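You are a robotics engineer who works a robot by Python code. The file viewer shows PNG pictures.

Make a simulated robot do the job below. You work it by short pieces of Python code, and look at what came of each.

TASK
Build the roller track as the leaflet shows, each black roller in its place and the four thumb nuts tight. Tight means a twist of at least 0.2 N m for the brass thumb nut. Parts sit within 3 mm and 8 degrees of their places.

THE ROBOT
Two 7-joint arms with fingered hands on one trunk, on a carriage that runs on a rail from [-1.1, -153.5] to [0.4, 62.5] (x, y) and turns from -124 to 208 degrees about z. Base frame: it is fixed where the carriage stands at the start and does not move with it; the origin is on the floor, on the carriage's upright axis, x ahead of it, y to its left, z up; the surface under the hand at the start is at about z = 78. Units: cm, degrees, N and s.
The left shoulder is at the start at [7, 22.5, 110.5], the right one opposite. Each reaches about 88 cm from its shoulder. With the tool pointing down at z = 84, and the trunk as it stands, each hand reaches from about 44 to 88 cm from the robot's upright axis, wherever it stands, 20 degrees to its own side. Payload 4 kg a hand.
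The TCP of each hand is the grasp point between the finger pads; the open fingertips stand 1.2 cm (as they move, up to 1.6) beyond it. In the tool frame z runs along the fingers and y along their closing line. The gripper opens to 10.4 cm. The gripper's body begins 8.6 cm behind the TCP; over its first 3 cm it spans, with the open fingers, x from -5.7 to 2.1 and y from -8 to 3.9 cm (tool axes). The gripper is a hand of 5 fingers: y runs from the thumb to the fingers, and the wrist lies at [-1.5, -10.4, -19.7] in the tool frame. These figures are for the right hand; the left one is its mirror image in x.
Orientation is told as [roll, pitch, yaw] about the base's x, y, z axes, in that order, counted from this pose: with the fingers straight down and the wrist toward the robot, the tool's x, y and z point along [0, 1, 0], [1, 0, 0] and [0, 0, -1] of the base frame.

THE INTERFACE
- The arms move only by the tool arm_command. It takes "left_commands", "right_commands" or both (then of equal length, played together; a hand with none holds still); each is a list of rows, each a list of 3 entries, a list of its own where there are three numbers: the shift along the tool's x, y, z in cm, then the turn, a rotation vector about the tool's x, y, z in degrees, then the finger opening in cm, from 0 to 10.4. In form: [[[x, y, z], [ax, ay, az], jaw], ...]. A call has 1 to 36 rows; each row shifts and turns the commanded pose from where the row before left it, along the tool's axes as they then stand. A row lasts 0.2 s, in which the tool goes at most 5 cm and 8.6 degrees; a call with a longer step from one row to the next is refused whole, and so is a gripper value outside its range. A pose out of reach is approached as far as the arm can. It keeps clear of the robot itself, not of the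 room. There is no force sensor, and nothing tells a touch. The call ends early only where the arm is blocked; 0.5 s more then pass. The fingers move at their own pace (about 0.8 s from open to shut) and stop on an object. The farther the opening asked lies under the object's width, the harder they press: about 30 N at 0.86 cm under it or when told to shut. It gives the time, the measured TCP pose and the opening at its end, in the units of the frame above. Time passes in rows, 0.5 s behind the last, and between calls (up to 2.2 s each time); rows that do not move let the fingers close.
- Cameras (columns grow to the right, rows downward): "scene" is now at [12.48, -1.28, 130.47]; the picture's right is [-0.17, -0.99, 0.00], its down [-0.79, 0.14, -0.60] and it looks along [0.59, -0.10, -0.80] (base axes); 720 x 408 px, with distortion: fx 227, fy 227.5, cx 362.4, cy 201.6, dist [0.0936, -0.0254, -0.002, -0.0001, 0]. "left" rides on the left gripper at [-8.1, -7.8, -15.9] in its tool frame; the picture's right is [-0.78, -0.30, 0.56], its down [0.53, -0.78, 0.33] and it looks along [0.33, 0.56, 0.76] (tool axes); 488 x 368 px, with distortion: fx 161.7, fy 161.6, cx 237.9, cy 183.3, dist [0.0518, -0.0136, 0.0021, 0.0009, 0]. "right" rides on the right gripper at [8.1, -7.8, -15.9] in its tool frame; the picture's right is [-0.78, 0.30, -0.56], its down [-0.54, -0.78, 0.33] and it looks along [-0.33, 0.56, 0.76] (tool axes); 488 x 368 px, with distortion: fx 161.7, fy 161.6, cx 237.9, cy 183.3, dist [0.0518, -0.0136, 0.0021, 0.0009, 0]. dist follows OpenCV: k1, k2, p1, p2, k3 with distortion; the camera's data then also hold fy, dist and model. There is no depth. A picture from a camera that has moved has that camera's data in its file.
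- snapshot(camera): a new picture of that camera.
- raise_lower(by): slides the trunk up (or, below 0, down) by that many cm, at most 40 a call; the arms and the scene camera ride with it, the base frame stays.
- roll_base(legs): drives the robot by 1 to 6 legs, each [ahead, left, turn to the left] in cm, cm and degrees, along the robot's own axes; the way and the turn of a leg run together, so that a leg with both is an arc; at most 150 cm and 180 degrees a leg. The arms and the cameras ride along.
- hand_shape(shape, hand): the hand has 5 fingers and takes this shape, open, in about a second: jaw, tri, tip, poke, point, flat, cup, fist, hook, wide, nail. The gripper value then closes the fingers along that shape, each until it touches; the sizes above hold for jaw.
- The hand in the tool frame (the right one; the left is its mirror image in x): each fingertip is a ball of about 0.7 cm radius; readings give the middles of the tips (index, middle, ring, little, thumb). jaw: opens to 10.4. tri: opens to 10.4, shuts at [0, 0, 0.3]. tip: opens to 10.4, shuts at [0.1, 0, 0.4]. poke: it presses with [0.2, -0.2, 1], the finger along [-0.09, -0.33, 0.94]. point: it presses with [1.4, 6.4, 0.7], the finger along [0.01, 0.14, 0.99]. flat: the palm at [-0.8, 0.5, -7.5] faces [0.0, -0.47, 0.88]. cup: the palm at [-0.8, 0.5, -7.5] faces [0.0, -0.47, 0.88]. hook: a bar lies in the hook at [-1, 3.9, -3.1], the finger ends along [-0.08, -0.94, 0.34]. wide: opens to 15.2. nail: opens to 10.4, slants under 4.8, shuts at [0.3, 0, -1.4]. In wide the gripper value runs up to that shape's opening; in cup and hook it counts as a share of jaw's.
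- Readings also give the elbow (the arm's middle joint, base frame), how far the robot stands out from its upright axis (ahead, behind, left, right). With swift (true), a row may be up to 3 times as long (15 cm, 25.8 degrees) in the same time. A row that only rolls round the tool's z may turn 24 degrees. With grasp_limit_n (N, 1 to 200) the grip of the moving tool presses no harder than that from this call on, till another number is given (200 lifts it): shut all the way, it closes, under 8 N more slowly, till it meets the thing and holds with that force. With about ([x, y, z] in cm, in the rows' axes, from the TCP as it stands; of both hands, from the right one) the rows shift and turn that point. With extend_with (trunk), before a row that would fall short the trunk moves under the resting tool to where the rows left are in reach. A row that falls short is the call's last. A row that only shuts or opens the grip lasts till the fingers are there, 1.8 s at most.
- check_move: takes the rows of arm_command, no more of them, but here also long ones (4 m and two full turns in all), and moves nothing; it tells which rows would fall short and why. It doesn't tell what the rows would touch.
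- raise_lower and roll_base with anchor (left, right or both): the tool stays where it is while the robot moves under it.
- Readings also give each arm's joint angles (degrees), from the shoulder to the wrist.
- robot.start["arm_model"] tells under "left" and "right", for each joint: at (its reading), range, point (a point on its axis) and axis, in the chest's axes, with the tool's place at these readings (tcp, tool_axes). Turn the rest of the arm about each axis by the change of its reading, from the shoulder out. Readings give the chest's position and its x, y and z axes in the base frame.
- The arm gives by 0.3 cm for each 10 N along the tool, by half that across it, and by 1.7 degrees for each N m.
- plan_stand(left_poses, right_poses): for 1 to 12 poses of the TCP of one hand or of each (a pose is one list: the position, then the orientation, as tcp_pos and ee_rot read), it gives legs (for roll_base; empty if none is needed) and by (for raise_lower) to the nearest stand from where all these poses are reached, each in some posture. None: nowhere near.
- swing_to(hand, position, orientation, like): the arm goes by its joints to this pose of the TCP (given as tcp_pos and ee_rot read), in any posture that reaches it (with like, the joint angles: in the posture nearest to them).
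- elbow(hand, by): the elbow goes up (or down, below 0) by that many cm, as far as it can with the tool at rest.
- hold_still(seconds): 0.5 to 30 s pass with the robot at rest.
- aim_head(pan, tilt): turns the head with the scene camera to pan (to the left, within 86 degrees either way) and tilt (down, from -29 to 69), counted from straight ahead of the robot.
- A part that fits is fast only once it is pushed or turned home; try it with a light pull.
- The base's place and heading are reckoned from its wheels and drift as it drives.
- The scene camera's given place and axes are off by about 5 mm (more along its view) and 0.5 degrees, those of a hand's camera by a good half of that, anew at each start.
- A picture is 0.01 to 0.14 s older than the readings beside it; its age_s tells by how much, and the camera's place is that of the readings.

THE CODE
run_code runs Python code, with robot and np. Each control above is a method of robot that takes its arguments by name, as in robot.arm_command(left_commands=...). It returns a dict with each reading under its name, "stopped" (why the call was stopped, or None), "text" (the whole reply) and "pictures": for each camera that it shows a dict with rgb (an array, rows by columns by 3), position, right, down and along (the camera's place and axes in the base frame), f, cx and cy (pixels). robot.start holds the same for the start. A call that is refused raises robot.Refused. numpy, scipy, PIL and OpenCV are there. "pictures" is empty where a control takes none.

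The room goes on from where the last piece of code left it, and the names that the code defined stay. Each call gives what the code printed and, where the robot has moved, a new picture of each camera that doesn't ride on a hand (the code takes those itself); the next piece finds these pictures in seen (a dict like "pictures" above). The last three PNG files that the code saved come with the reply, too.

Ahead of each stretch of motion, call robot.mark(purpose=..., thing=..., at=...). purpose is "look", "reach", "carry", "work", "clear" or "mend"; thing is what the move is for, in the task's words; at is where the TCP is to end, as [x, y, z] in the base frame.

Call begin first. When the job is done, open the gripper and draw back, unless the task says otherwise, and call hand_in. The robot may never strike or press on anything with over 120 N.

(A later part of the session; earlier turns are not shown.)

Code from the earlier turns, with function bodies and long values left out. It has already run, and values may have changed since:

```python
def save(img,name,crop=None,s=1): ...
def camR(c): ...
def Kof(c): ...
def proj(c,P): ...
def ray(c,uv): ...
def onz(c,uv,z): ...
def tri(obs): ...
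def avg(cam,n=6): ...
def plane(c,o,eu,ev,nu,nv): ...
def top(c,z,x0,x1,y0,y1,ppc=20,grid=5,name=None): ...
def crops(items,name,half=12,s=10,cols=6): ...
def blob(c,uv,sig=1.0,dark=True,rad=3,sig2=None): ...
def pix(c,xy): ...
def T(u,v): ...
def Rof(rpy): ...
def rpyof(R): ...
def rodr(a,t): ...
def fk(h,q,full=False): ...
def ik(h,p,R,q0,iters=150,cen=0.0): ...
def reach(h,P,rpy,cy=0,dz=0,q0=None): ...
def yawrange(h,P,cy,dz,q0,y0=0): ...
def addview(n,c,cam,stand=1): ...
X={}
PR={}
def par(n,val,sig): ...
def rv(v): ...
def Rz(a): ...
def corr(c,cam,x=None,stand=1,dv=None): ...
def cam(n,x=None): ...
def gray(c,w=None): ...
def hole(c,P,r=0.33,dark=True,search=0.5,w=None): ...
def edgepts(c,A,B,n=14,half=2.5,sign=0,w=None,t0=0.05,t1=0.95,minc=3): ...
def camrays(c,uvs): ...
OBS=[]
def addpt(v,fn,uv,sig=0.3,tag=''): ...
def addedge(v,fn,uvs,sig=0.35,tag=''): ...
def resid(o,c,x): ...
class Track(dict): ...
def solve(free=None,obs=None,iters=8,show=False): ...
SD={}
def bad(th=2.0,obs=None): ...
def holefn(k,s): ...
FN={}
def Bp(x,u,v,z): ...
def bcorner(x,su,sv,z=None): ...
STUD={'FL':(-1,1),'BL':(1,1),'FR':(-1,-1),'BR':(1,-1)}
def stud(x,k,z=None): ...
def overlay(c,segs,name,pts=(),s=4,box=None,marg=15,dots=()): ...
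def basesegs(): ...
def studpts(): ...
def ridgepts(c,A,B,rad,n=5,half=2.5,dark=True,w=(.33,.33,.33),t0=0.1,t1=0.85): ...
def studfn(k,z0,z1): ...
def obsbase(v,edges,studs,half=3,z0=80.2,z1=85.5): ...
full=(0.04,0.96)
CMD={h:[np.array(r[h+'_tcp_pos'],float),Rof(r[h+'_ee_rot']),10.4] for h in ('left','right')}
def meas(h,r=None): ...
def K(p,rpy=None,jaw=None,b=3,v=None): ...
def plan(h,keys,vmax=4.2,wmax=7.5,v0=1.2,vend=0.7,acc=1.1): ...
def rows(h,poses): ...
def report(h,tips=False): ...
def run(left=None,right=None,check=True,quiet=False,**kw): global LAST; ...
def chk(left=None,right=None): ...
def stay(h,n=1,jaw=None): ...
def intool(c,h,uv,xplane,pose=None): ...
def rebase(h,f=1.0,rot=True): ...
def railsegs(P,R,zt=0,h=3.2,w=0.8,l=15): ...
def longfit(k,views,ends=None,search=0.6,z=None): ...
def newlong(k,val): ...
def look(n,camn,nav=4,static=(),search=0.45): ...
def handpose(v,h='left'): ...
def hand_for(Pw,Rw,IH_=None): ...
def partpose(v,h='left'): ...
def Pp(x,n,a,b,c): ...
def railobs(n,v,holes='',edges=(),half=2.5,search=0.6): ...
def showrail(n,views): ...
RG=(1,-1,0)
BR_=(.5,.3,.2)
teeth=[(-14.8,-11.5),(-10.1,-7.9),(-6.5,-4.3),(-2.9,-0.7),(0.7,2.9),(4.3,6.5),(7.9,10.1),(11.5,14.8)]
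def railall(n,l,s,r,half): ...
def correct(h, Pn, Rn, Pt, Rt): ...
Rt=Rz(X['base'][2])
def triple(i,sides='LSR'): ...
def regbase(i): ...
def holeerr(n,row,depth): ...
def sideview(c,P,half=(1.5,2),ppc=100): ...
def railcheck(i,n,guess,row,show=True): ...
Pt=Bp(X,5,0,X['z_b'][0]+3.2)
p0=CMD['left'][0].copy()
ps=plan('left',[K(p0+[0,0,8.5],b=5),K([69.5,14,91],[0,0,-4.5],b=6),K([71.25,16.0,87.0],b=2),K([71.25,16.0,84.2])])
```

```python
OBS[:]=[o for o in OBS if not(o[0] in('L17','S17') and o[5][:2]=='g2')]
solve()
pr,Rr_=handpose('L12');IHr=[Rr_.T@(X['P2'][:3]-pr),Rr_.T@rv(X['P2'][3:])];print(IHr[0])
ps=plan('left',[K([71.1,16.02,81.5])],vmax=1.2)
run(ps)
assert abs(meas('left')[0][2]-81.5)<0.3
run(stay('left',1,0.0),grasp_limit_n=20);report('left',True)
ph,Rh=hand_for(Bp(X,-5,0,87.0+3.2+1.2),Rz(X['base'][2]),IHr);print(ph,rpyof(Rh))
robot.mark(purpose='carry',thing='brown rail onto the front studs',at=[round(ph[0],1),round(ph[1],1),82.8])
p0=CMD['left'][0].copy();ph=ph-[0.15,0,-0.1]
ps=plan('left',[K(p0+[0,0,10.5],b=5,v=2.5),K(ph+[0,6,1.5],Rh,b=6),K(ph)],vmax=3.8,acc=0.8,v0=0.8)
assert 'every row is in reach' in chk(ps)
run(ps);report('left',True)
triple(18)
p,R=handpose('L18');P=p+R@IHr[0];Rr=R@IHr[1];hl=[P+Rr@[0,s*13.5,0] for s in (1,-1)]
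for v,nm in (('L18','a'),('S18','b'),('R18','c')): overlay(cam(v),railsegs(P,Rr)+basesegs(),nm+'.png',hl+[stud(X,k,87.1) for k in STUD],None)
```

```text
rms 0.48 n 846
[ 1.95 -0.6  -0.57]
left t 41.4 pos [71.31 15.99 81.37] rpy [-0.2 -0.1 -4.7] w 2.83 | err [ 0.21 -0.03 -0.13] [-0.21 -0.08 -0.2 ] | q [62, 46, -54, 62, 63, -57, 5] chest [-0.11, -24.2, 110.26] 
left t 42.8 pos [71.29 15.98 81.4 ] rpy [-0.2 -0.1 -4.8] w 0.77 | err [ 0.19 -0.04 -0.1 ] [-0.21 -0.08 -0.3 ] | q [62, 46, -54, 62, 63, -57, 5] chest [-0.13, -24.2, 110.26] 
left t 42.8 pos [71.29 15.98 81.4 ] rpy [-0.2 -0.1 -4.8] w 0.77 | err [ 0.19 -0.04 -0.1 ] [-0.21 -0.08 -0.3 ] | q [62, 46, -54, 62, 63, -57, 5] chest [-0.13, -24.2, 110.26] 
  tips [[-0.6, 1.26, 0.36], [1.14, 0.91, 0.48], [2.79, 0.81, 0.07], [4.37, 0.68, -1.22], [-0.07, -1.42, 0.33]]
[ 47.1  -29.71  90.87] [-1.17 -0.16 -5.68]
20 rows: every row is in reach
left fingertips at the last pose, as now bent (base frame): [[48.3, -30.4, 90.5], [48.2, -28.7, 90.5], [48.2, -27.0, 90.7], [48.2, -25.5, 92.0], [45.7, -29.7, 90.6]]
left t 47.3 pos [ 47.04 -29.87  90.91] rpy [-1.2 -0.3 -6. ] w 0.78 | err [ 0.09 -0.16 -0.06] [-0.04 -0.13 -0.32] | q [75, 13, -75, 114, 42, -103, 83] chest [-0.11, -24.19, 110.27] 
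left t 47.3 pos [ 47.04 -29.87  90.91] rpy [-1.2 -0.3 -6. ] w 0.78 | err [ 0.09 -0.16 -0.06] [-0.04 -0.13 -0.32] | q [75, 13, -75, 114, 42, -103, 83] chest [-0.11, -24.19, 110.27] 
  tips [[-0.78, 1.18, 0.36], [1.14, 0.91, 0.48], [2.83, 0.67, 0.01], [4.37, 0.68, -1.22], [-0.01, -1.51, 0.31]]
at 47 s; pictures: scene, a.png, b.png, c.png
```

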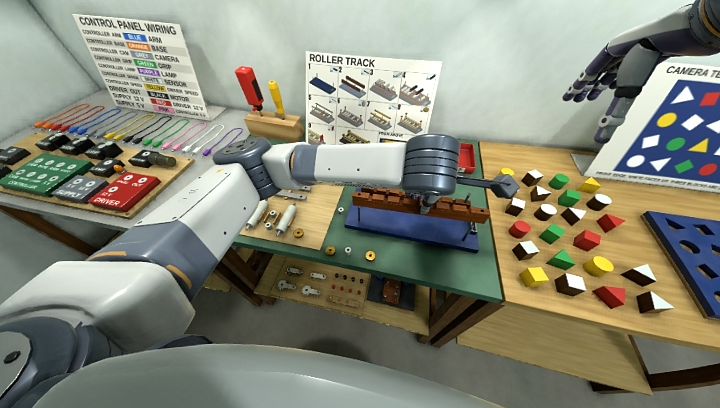

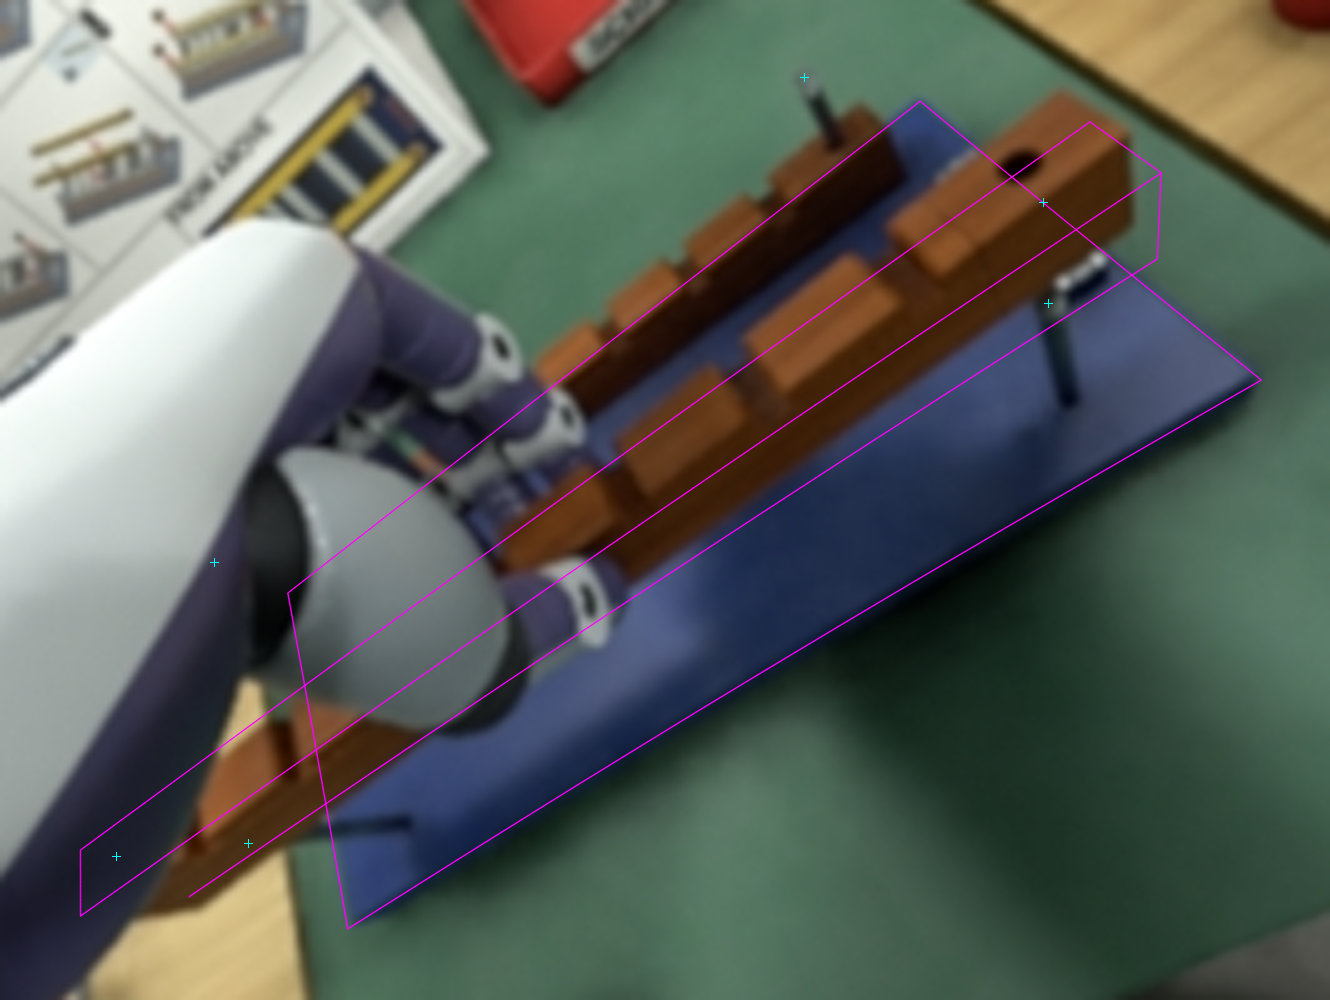

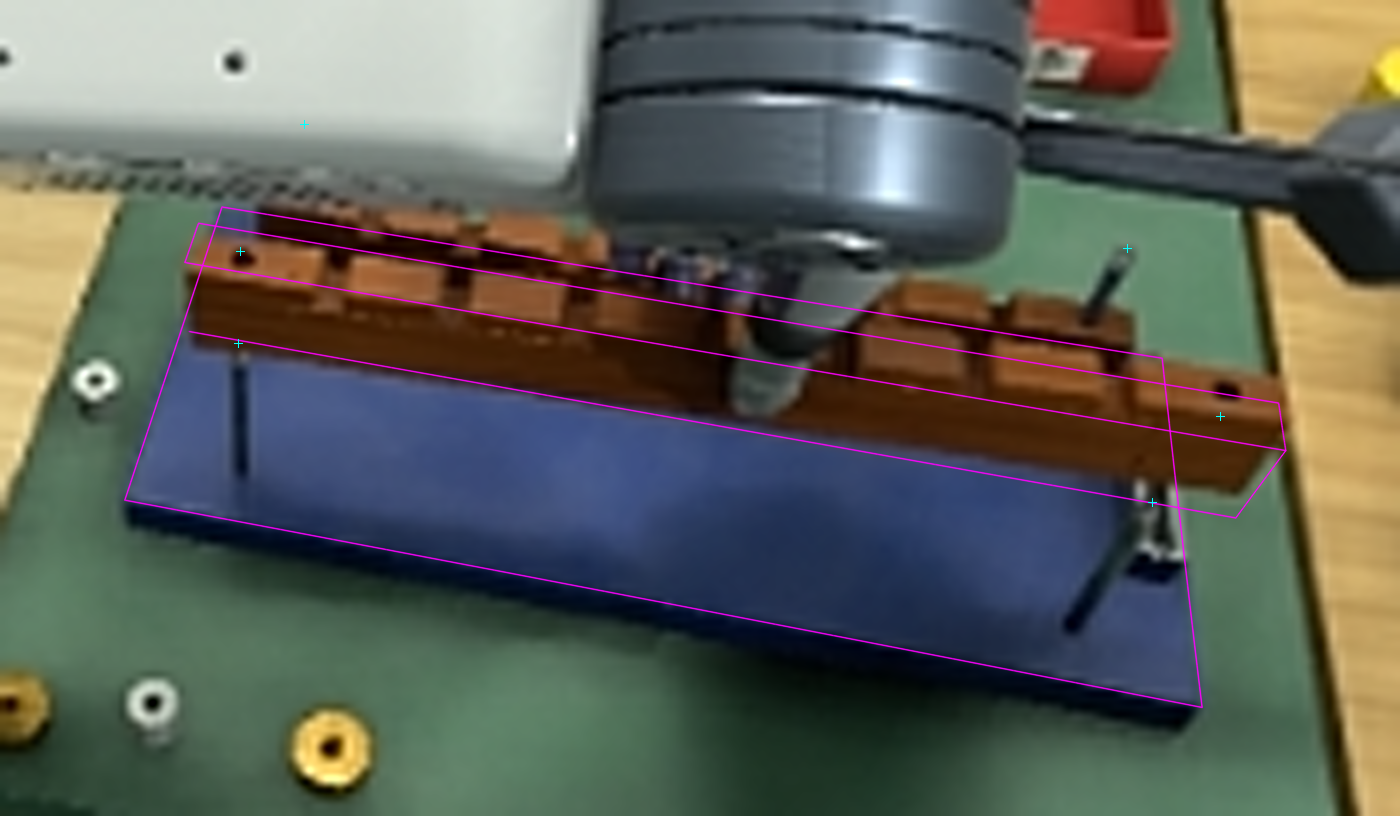

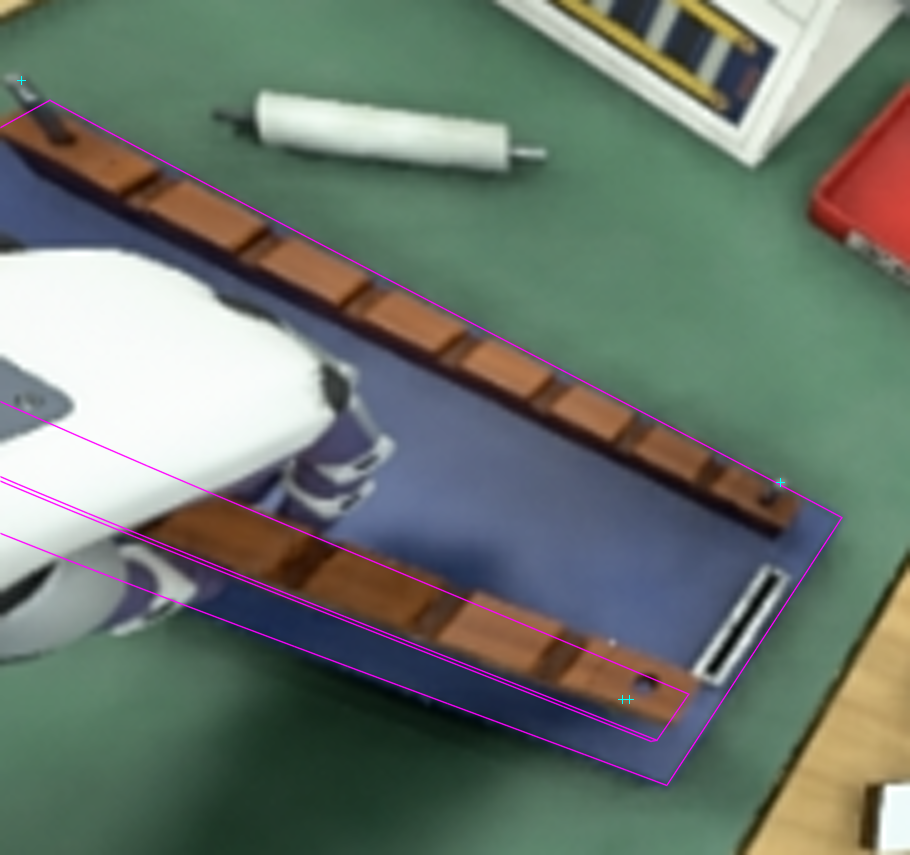

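```python
RB=(1,0,-1)
def regF(i,z1=84.5):
    l,s,r_='L%d'%i,'S%d'%i,'R%d'%i
    obsbase(l,dict(front=full,left=(0.04,0.25),right=(0.02,0.2)),['FL','FR'],2,80.6,z1)
    addedge(l,studfn('BR',84,86),ridgepts(cam(l),stud(X,'BR',84),stud(X,'BR',86),0.25,n=2,half=2),0.3,'B_BR')
    obsbase(s,dict(front=full,left=(0.04,0.3)),['FL','FR'],2,80.6,z1)
    for k in ('sp3','sp4','n3','n4'): addpt(s,FN[k],hole(cam(s),FN[k](X),search=0.4),0.35,k)
    obsbase(r_,dict(front=(0.6,0.96),right=(0.02,0.25),back=(0.2,0.85)),[],2)
    addedge(r_,studfn('BL',83.8,86),ridgepts(cam(r_),stud(X,'BL',83.8),stud(X,'BL',86),0.25,n=2,half=2.5),0.3,'B_BL')
    solve(free=['v_'+v for v in (l,s,r_)],obs=[o for o in OBS if o[0] in (l,s,r_)])
def railF(n,i,half,search=0.6):
    railobs(n,'L%d'%i,'R',[(1,0,a,b,RB) for a,b in teeth[1:3]]+[(-1,0,a,b,BR_) for a,b in teeth[:3]]+[(-1,1,-11,-4.5,RB),(-1,1,7.5,11,RB)],half,search)
    railobs(n,'S%d'%i,'LR',[(-1,0,a,b,BR_) for a,b in teeth[:3]+teeth[5:8]]+[(-1,1,-12,-4,RB),(-1,1,1,12,RB)],half,search)
    railobs(n,'R%d'%i,'',[(su,0,a,b,RB) for a,b in teeth[:3] for su in (1,-1)],min(half,2.5))
    solve(free=[n],obs=[o for o in OBS if o[5].startswith(n+'_')])
regF(18)
par('P7',np.r_[P+[0.15,0,0],0,0,2.6],[1,1,0.5,3,3,5])
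for half in (3,2,1.5): railF('P7',18,half)
print(X['P7'],SD['P7']);bad(1.5,[o for o in OBS if o[0][1:]=='18']);holeerr('P7','F',3.27);showrail('P7',['L18','S18','R18'])
```

```text
rms 0.79 n 73
rms 0.35 n 31
rms 0.69 n 34
rms 0.7 n 34
[ 46.67 -27.94  91.8   -0.43   0.59   1.62] [0.05 0.03 0.07 0.45 0.6  0.32]
L18 B_front [ 0.2  1.2  1.1  0.8  0.7  0.  -0.5 -0.6]
R18 B_back [1.3]
R18 P7_e-10 [-0.8]
R18 P7_e-10 [-0.7]
FL hole mouth - tip [-0.55 -0.27  1.43]
FR hole mouth - tip [ 0.43 -0.26  1.63]
at 47 s; pictures: a.png, b.png, c.png
```

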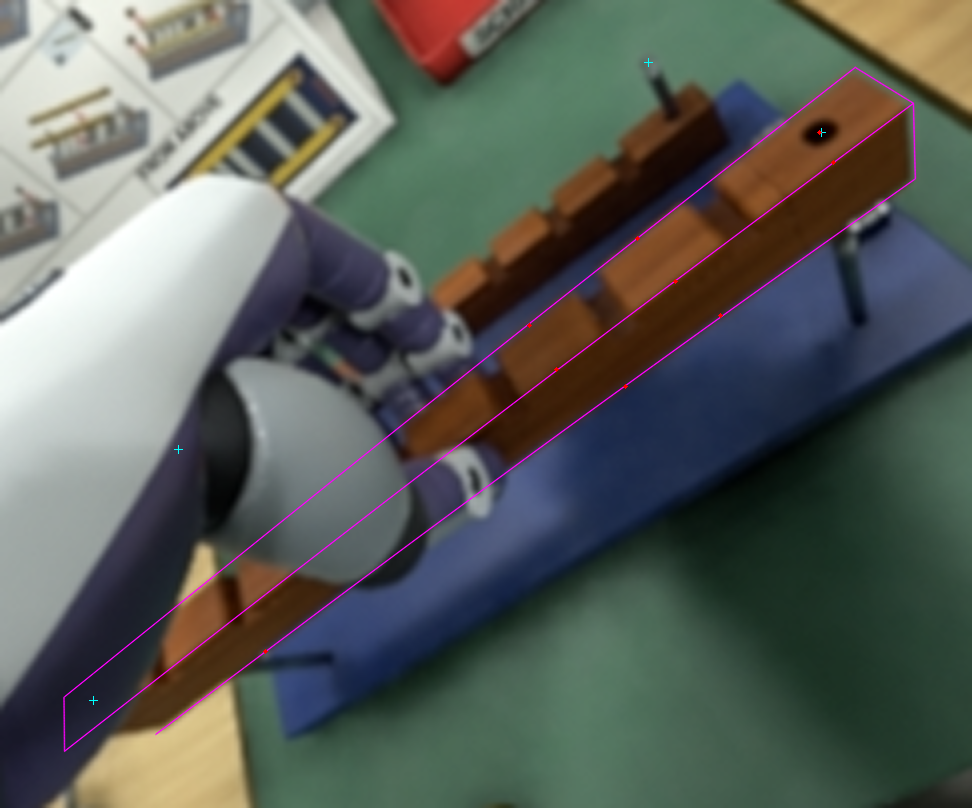

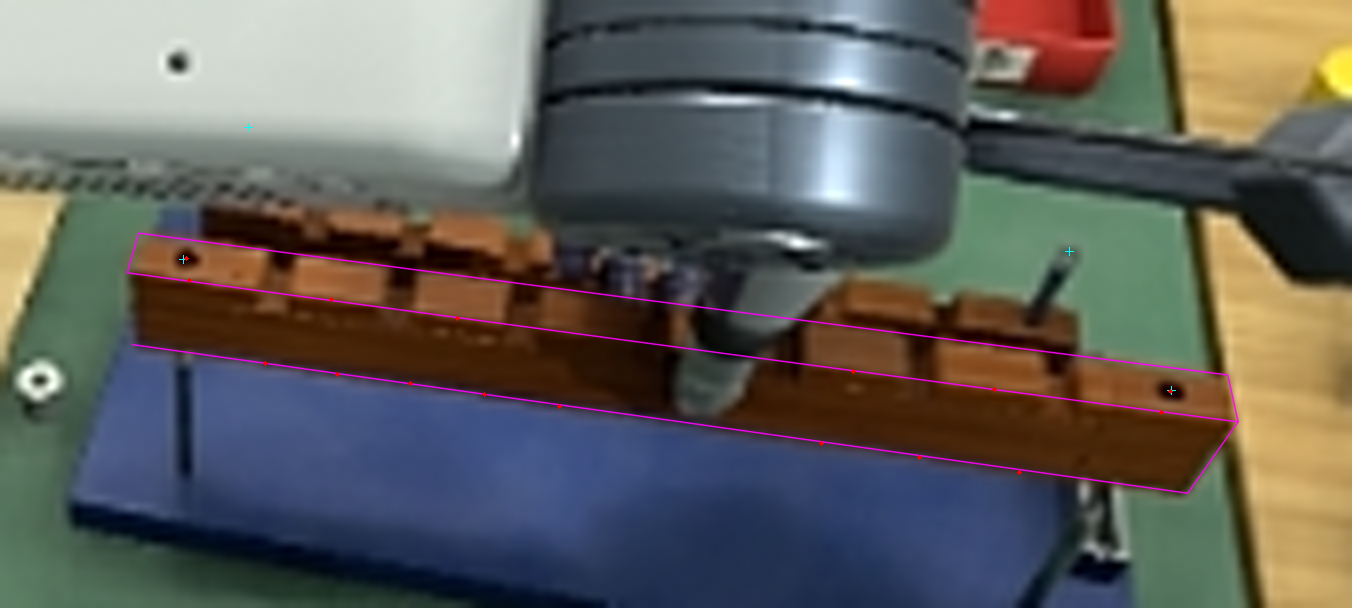

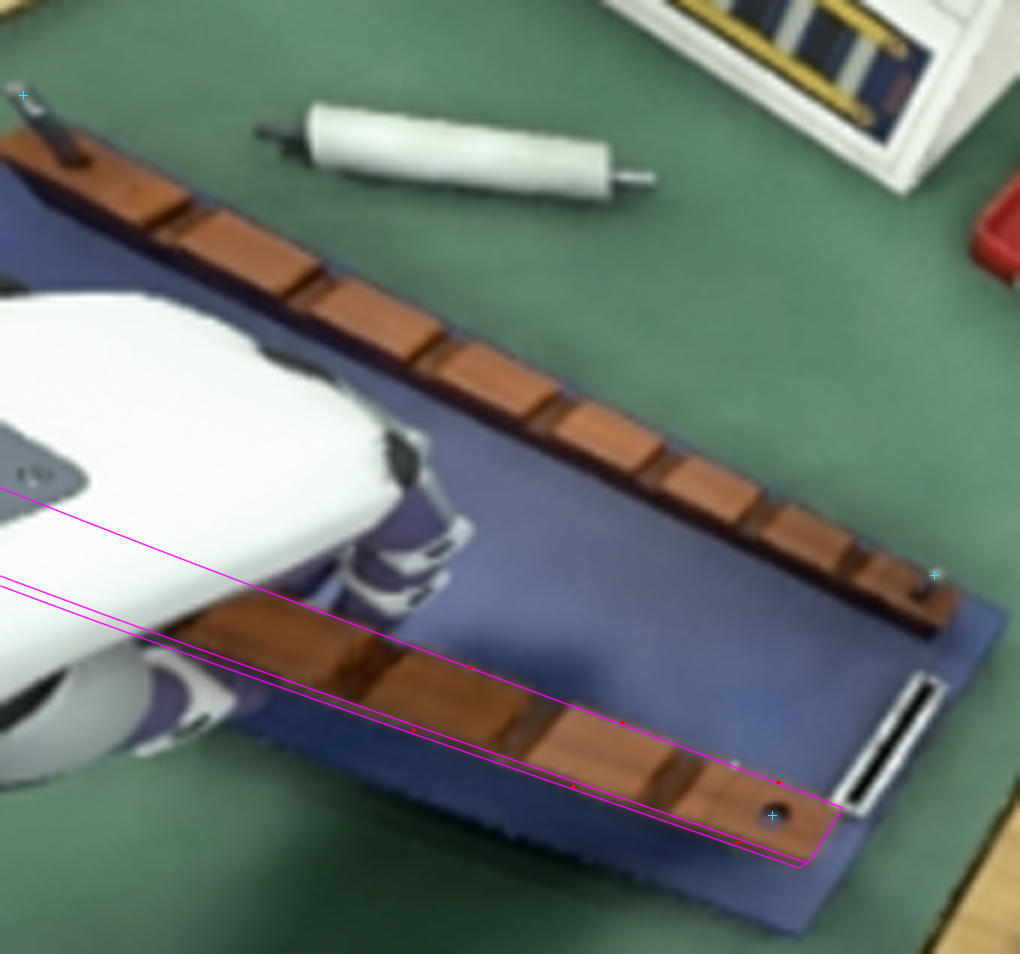

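```python
def railF(n,i,half,search=0.6):
    railobs(n,'L%d'%i,'R',[(1,0,a,b,RB) for a,b in teeth[1:3]]+[(-1,0,a,b,BR_) for a,b in teeth[:3]]+[(-1,1,-11,-4.5,RB),(-1,1,7.5,11,RB)],half,search)
    railobs(n,'S%d'%i,'LR',[(-1,0,a,b,BR_) for a,b in teeth[:3]+teeth[5:8]]+[(-1,1,-12,-4,RB),(-1,1,1,12,RB)],half,search)
    railobs(n,'R%d'%i,'',[(1,0,a,b,RB) for a,b in teeth[:3]]+[(-1,1,-14,-4,RB)],min(half,2.5))
    solve(free=[n],obs=[o for o in OBS if o[5].startswith(n+'_')])
railF('P7',18,1.5);print(X['P7'])
Rt=Rz(X['base'][2]);Pt=Bp(X,-5,0.04,90.35)
pc,Rc=correct('left',X['P7'][:3],rv(X['P7'][3:]),Pt,Rt)
run(plan('left',[K(pc,Rc)],vmax=0.6,wmax=1.5,v0=0.4,vend=0.3))
def checkF(i,n,guess,show=True):
    triple(i);regF(i,83.5);par(n,guess,[1,1,0.5,3,3,5])
    for half in (2.5,1.5): railF(n,i,half)
    print(X[n],SD[n]);holeerr(n,'F',3.27)
    if show: showrail(n,['L%d'%i,'S%d'%i,'R%d'%i])
checkF(19,'P8',np.r_[Pt,0,0,X['base'][2]])
```

```text
rms 0.38 n 35
[ 46.72 -27.97  91.72  -0.19   0.62   1.73]
left t 48.3 pos [ 47.08 -29.51  89.35] rpy [-1.1 -0.7 -7.7] w 0.78 | err [ 0.22 -0.11 -0.24] [-0.18  0.09  0.16] | q [73, 14, -77, 116, 40, -101, 82] chest [-0.1, -24.2, 110.27] 
rms 0.6 n 72
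rms 0.32 n 35
rms 0.29 n 35
[ 46.78 -27.61  90.23  -0.63   0.26  -0.54] [0.05 0.03 0.07 0.44 0.5  0.3 ]
FL hole mouth - tip [ 0.1   0.06 -0.19]
FR hole mouth - tip [0.05 0.06 0.11]
at 48 s; pictures: scene, a.png, b.png, c.png
```

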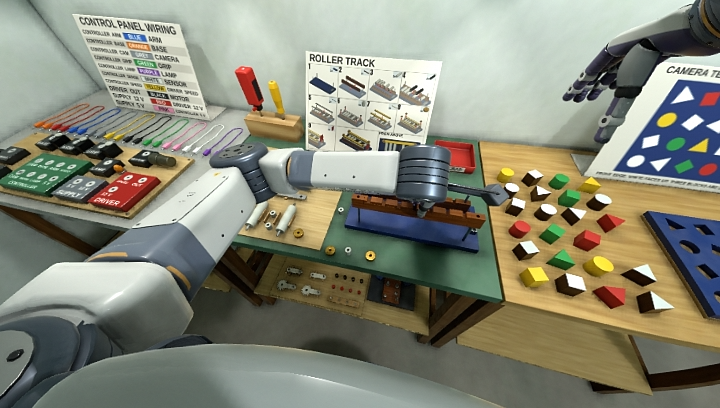

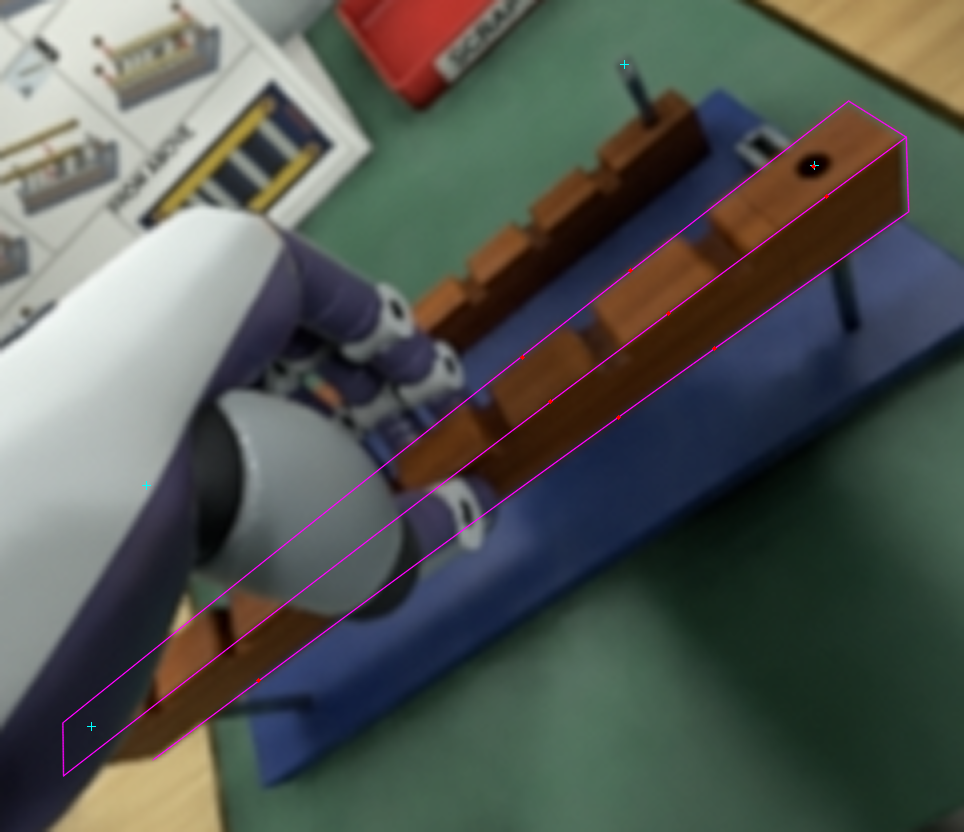

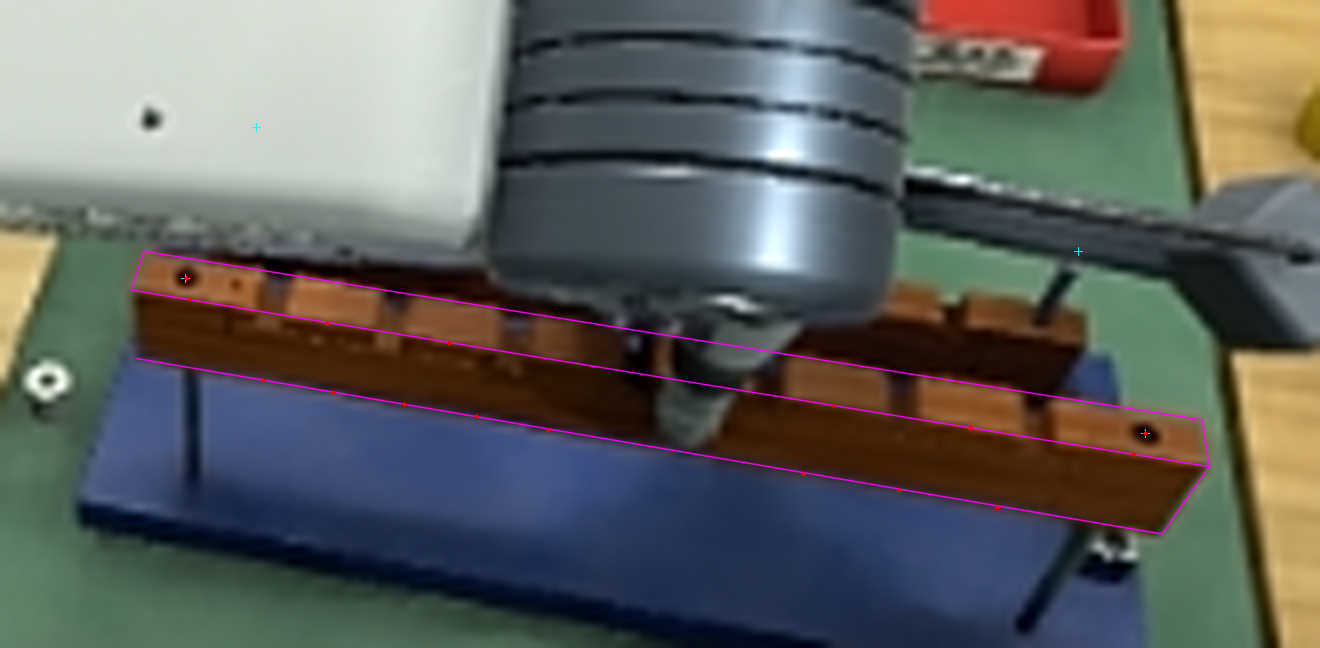

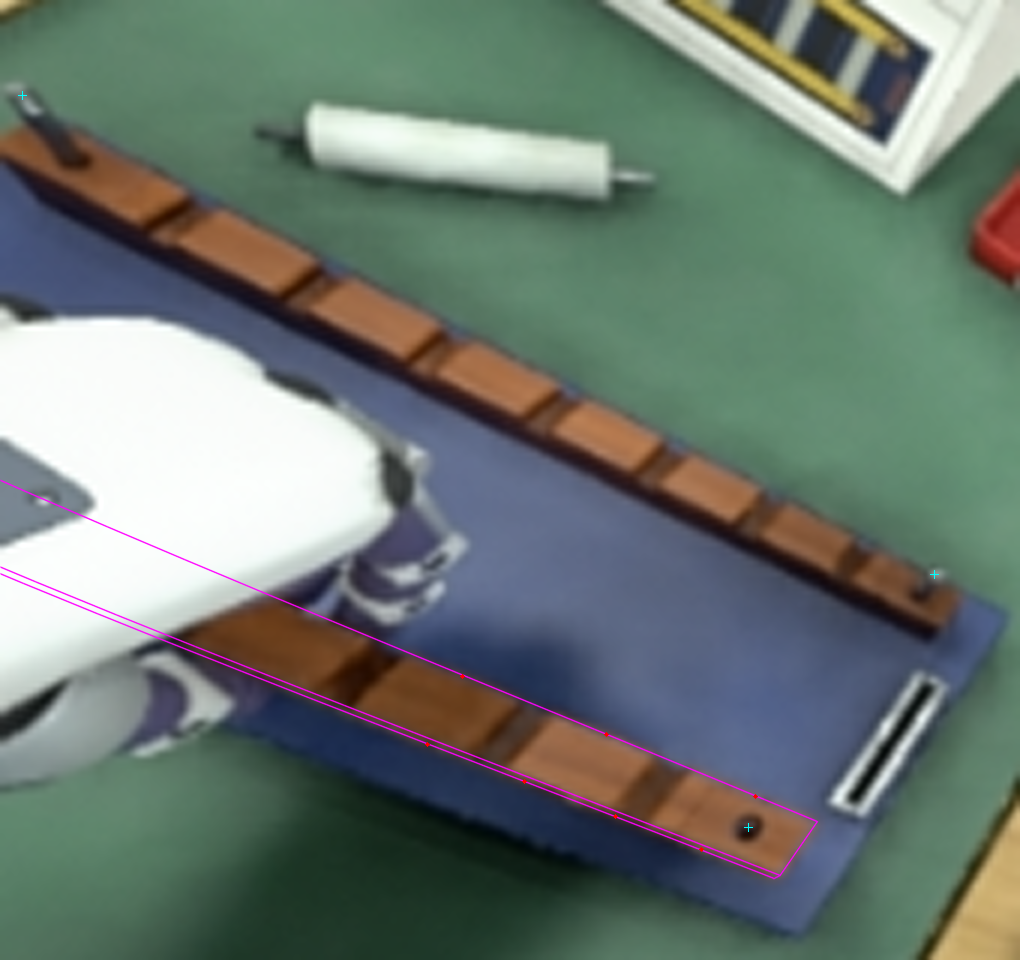

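```python
robot.mark(purpose='work',thing='brown rail onto the front studs',at=[47,-29.6,82.6])
Pt=Bp(X,-5,0.04,90.0)
pc,Rc=correct('left',X['P8'][:3],rv(X['P8'][3:]),Pt,Rt)
run(plan('left',[K(pc,Rc,b=0.1),K(pc+[0,0,-0.9])],vmax=0.4,v0=0.3,vend=0.3))
ez=meas('left')[0][2]-CMD['left'][0][2]
checkF(20,'P9',np.r_[Pt+[0,0,-0.9+max(0,ez+0.2)],0,0,X['base'][2]])
```

```text
left t 49.4 pos [ 46.99 -29.42  88.13] rpy [-0.6 -1.  -7.6] w 0.78 | err [ 0.22  0.03 -0.31] [-0.35 -0.02  0.17] | q [72, 14, -78, 116, 38, -100, 82] chest [-0.11, -24.23, 110.26] 
rms 1.13 n 79
rms 0.29 n 35
rms 0.27 n 35
[ 46.7  -27.63  88.98  -0.9   -0.52  -0.41] [0.06 0.03 0.08 0.48 0.5  0.31]
FL hole mouth - tip [ 0.03  0.02 -1.5 ]
FR hole mouth - tip [ 0.04  0.02 -1.07]
at 49 s; pictures: scene, a.png, b.png, c.png
```

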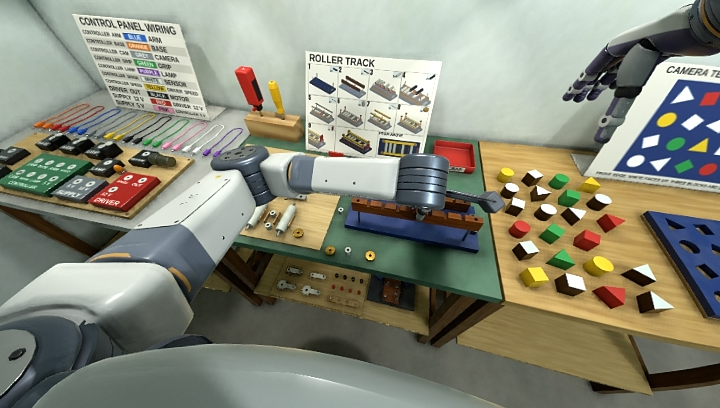

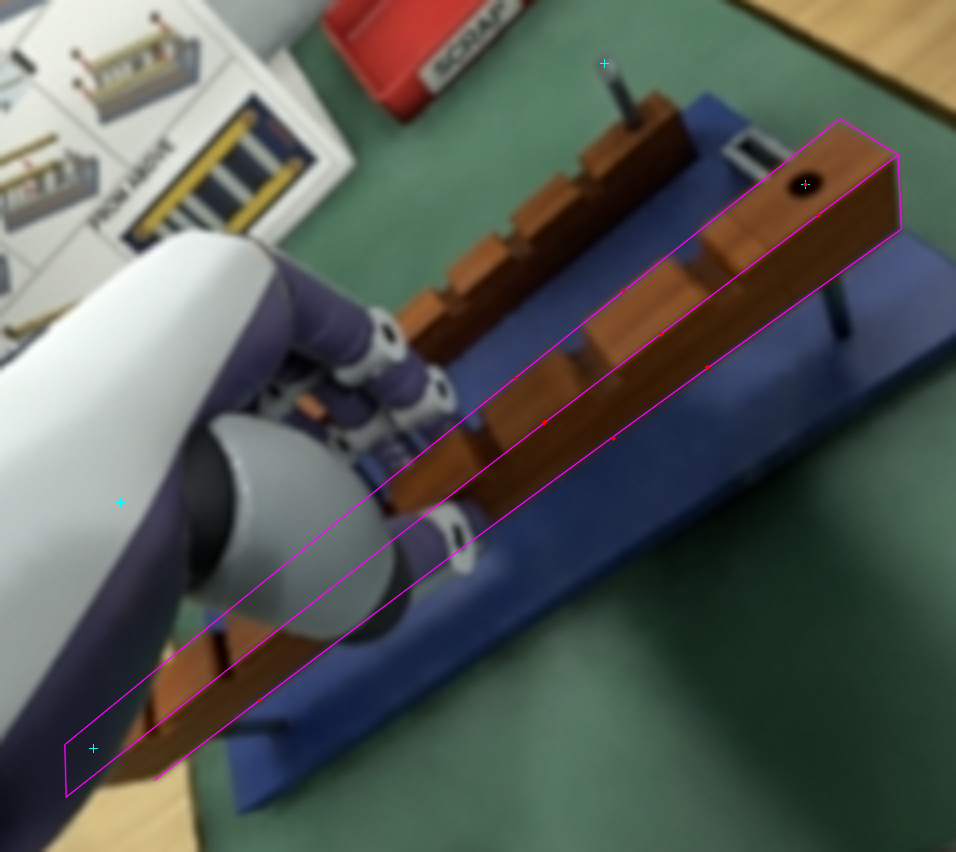

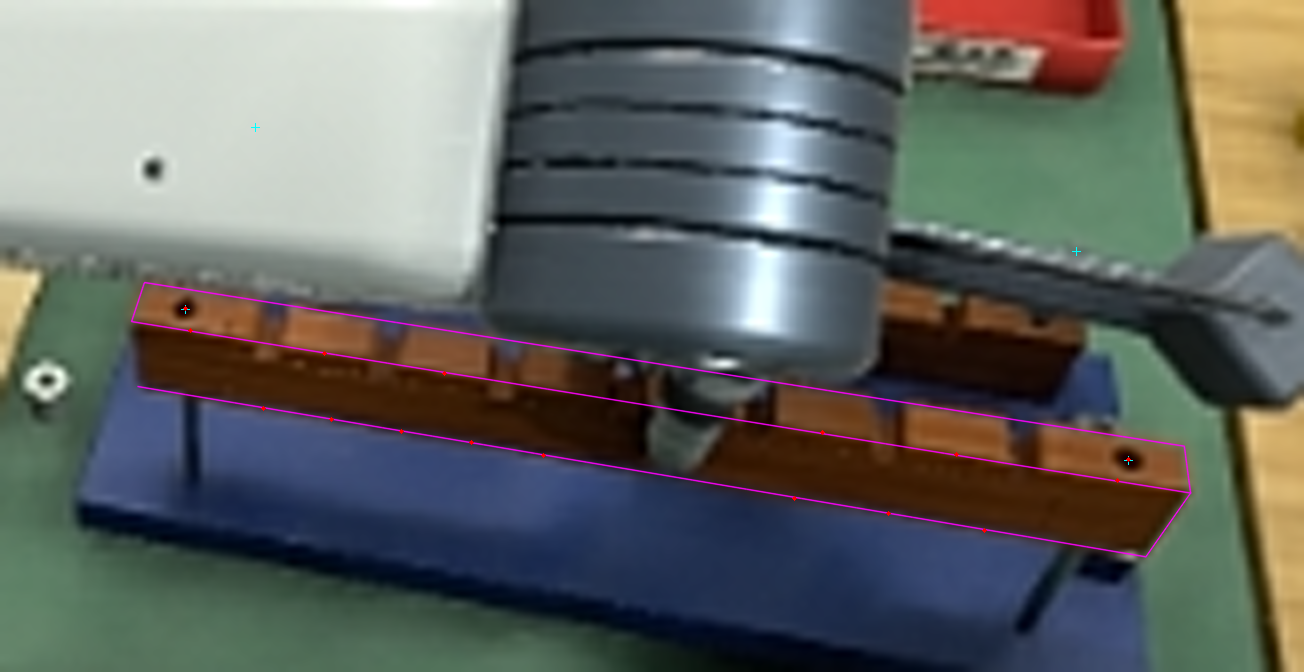

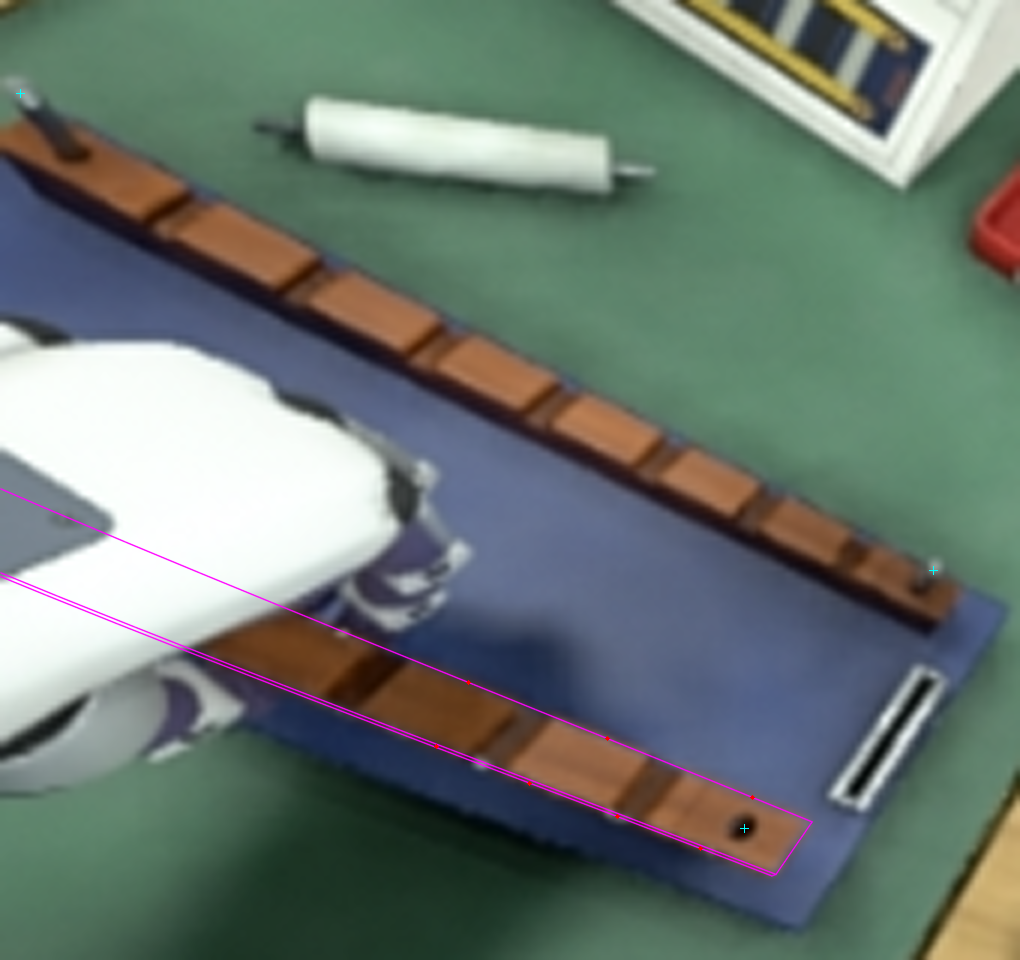

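```python
p0=CMD['left'][0].copy()
run(plan('left',[K(p0+[0,0,-5.68])],vmax=1.0,v0=0.5,vend=0.3,acc=0.4))
L21=look('L21','left');S21=look('S21','scene')
OBS[:]=[o for o in OBS if not(o[5][0]=='P' and o[5][1].isdigit()) and o[0][1:] not in('12','13','14','15','19','20')]
Pt=Bp(X,-5,0,83.35)
overlay(cam('L21'),railsegs(Pt,Rt,h=3.27)+basesegs(),'a.png',[stud(X,k,87.1) for k in STUD],None)
top(cam('L0'),80.3,35,53,0,35,40,1,'b.png');top(cam('S0'),80.3,35,53,0,35,40,1,'c.png');
```

```text
left t 51.2 pos [ 46.93 -29.54  82.73] rpy [-0.2 -1.1 -7.7] w 0.79 | err [ 0.16 -0.09 -0.03] [ 0.03 -0.17  0.08] | q [68, 15, -84, 114, 32, -96, 83] chest [-0.1, -24.26, 110.49]
at 51 s; pictures: scene, a.png, b.png, c.png
```

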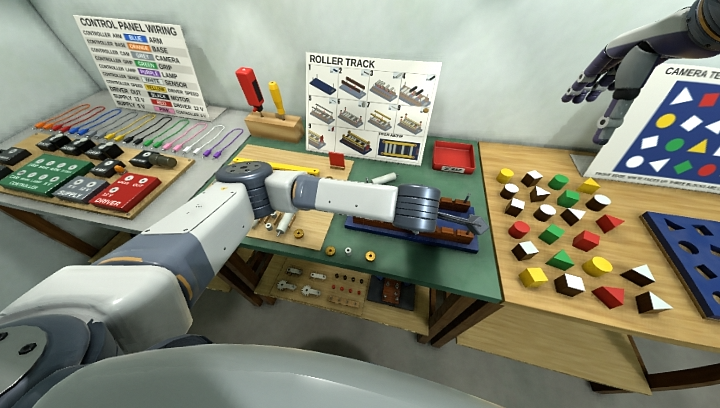

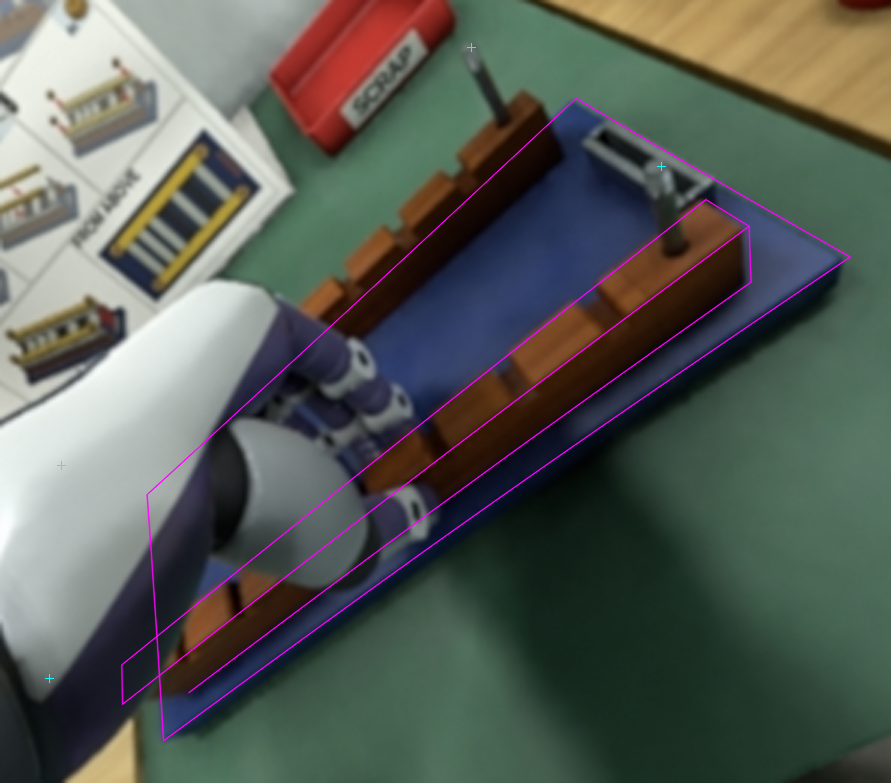

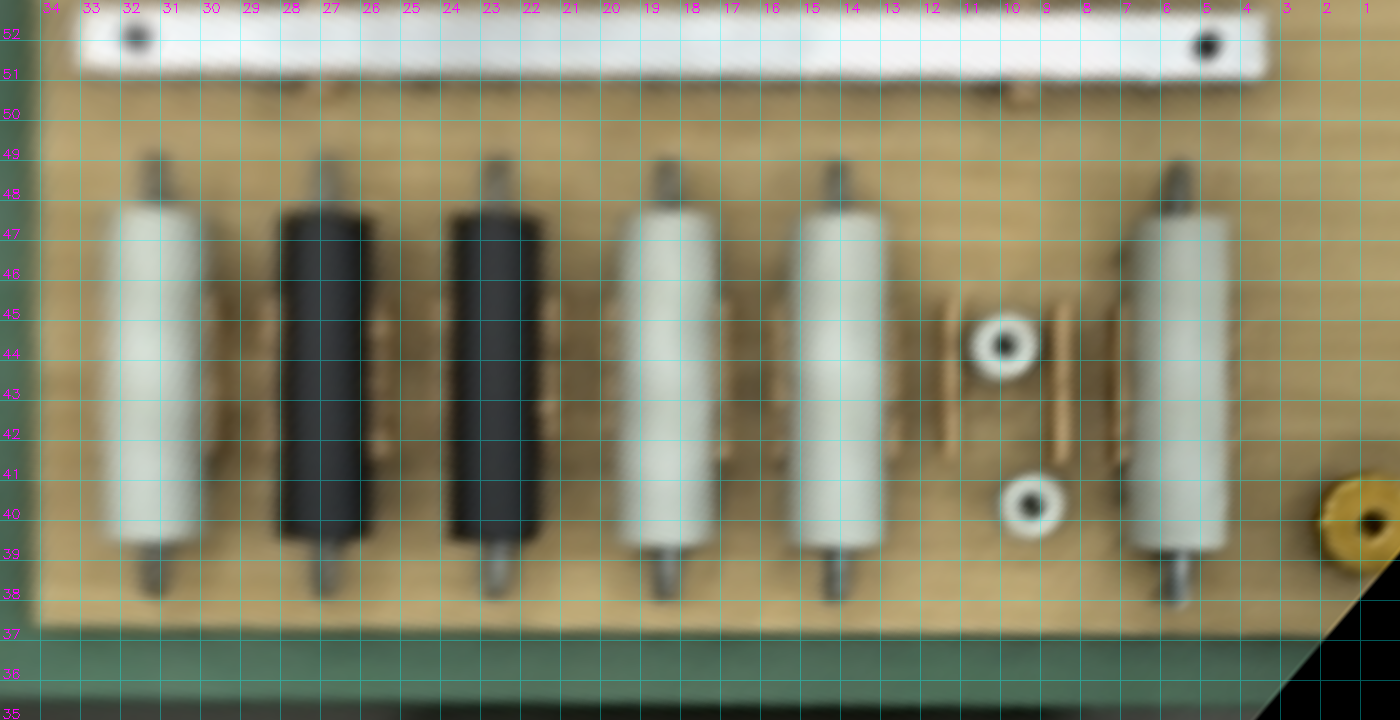

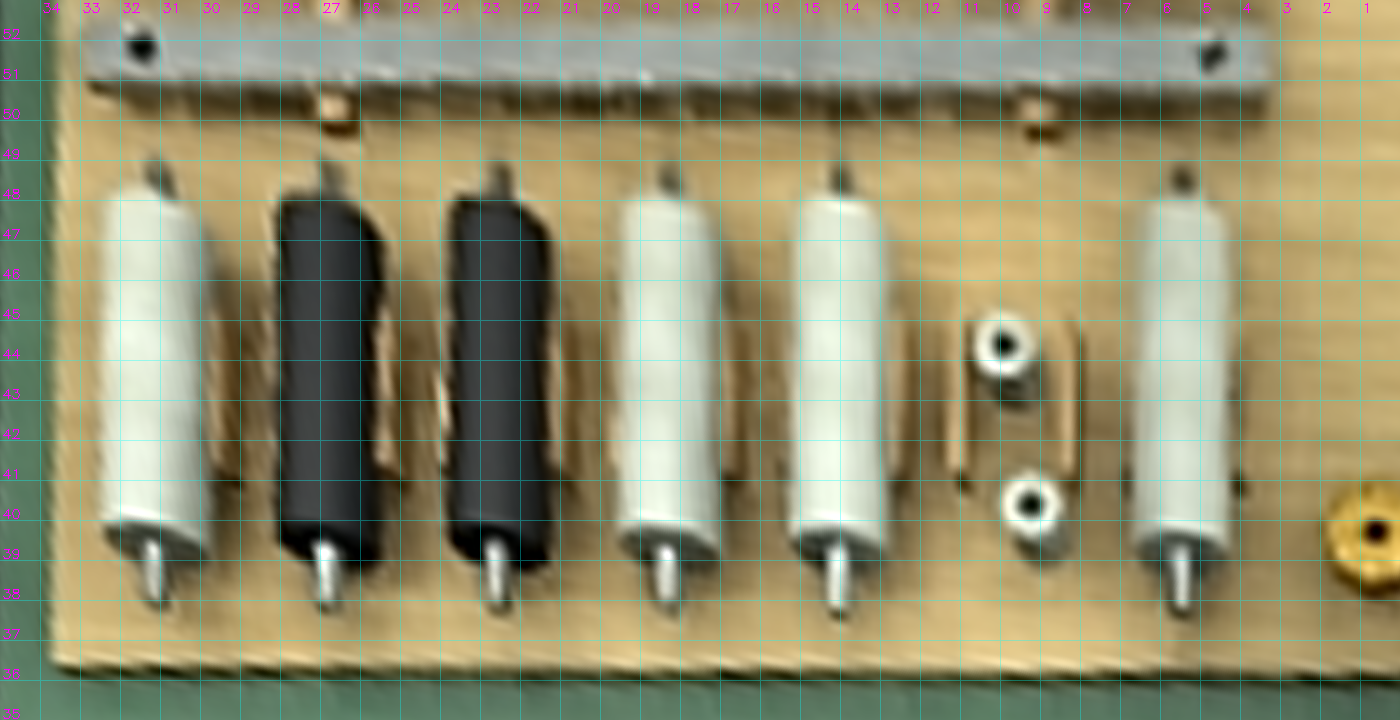

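```python
robot.mark(purpose='clear',thing='brown rail',at=[47,-29.5,90])
LAST=robot.hand_shape(shape='tri',hand='left');CMD['left'][2]=10.4;report('left',True)
robot.mark(purpose='reach',thing='white roller',at=[43.4,5.5,80.6])
p0=CMD['left'][0].copy()
ps=plan('left',[K(p0+[0,0,9],[0,0,-15],9,b=5),K([43.3,3,91],[0,0,-85],3.6,b=5),K([43.3,5.5,86.5],[0,0,-90.4],3.2,b=2),K([43.3,5.5,83.6])])
assert 'every row is in reach' in chk(ps)
run(ps);report('left',True)
L22=look('L22','left',static=('sp1','sp2','n2','sp3','st1R','st2R','g1R','n1','n3','sp4'),search=0.6);S22=look('S22','scene',static=('sp3','sp4','n3','n4'))
obsbase('S22',dict(front=full,left=(0.04,0.96)),[],2)
save(L22['rgb'],'a.png',None,3)
overlay(cam('S22'),railsegs(Bp(X,-5,0,83.35),Rt,h=3.27)+railsegs(Bp(X,5,0,83.35),Rt,h=3.27),'b.png',[stud(X,k,87.1) for k in STUD],None)
for o in OBS:
    if o[0]=='L22': print(o[5],o[3],resid(o,cam('L22'),X))
```

```text
left t 52.1 pos [ 46.75 -29.52  82.62] rpy [-0.1 -1.1 -7.7] w 9.6 | err [-0.02 -0.07 -0.14] [ 0.13 -0.19  0.08] | q [67, 15, -84, 114, 32, -96, 83] chest [-0.29, -24.19, 110.54] 
  tips [[-0.83, 5.22, 0.49], [0.9, 5.58, 0.44], [2.52, -0.77, -5.29], [3.58, -0.92, -5.85], [0.14, -5.38, 0.26]]
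16 rows: every row is in reach
left fingertips at the last pose, as now bent (base frame): [[42.6, 0.0, 83.1], [44.3, -0.3, 83.1], [46.0, 6.1, 88.9], [47.1, 6.3, 89.4], [43.5, 11.3, 83.3]]
left t 55.9 pos [43.5   5.54 83.38] rpy [ -0.1   0.  -90.5] w 3.23 | err [ 0.2   0.04 -0.22] [ 0.   0.1 -0.1] | q [54, 73, -61, 106, 113, -71, -67] chest [-0.06, -24.3, 110.64] 
left t 55.9 pos [43.5   5.54 83.38] rpy [ -0.1   0.  -90.5] w 3.23 | err [ 0.2   0.04 -0.22] [ 0.   0.1 -0.1] | q [54, 73, -61, 106, 113, -71, -67] chest [-0.06, -24.3, 110.64] 
  tips [[-0.86, 2.33, 0.47], [0.89, 2.3, 0.44], [2.51, -0.7, -5.49], [3.56, -0.75, -6.2], [-0.02, -2.4, 0.24]]
sp1 [259.71 255.64] [2.1  0.04]
sp2 [286.9  235.27] [ 2.64 -0.2 ]
n2 [261.43 176.01] [ 2.09 -0.52]
sp3 [203.8  169.89] [0.03 0.99]
st1R [208.68 244.76] [-0.03 -4.22]
st2R [191.45 250.52] [-0.07  0.39]
g1R [172.9  260.19] [1.07 0.35]
n1 [165.51 233.93] [ 1.95 -2.15]
n3 [255.47 126.39] [ 1.8  -0.57]
sp4 [242.19 114.52] [ 1.54 -0.91]
at 56 s; pictures: scene, a.png, b.png
```

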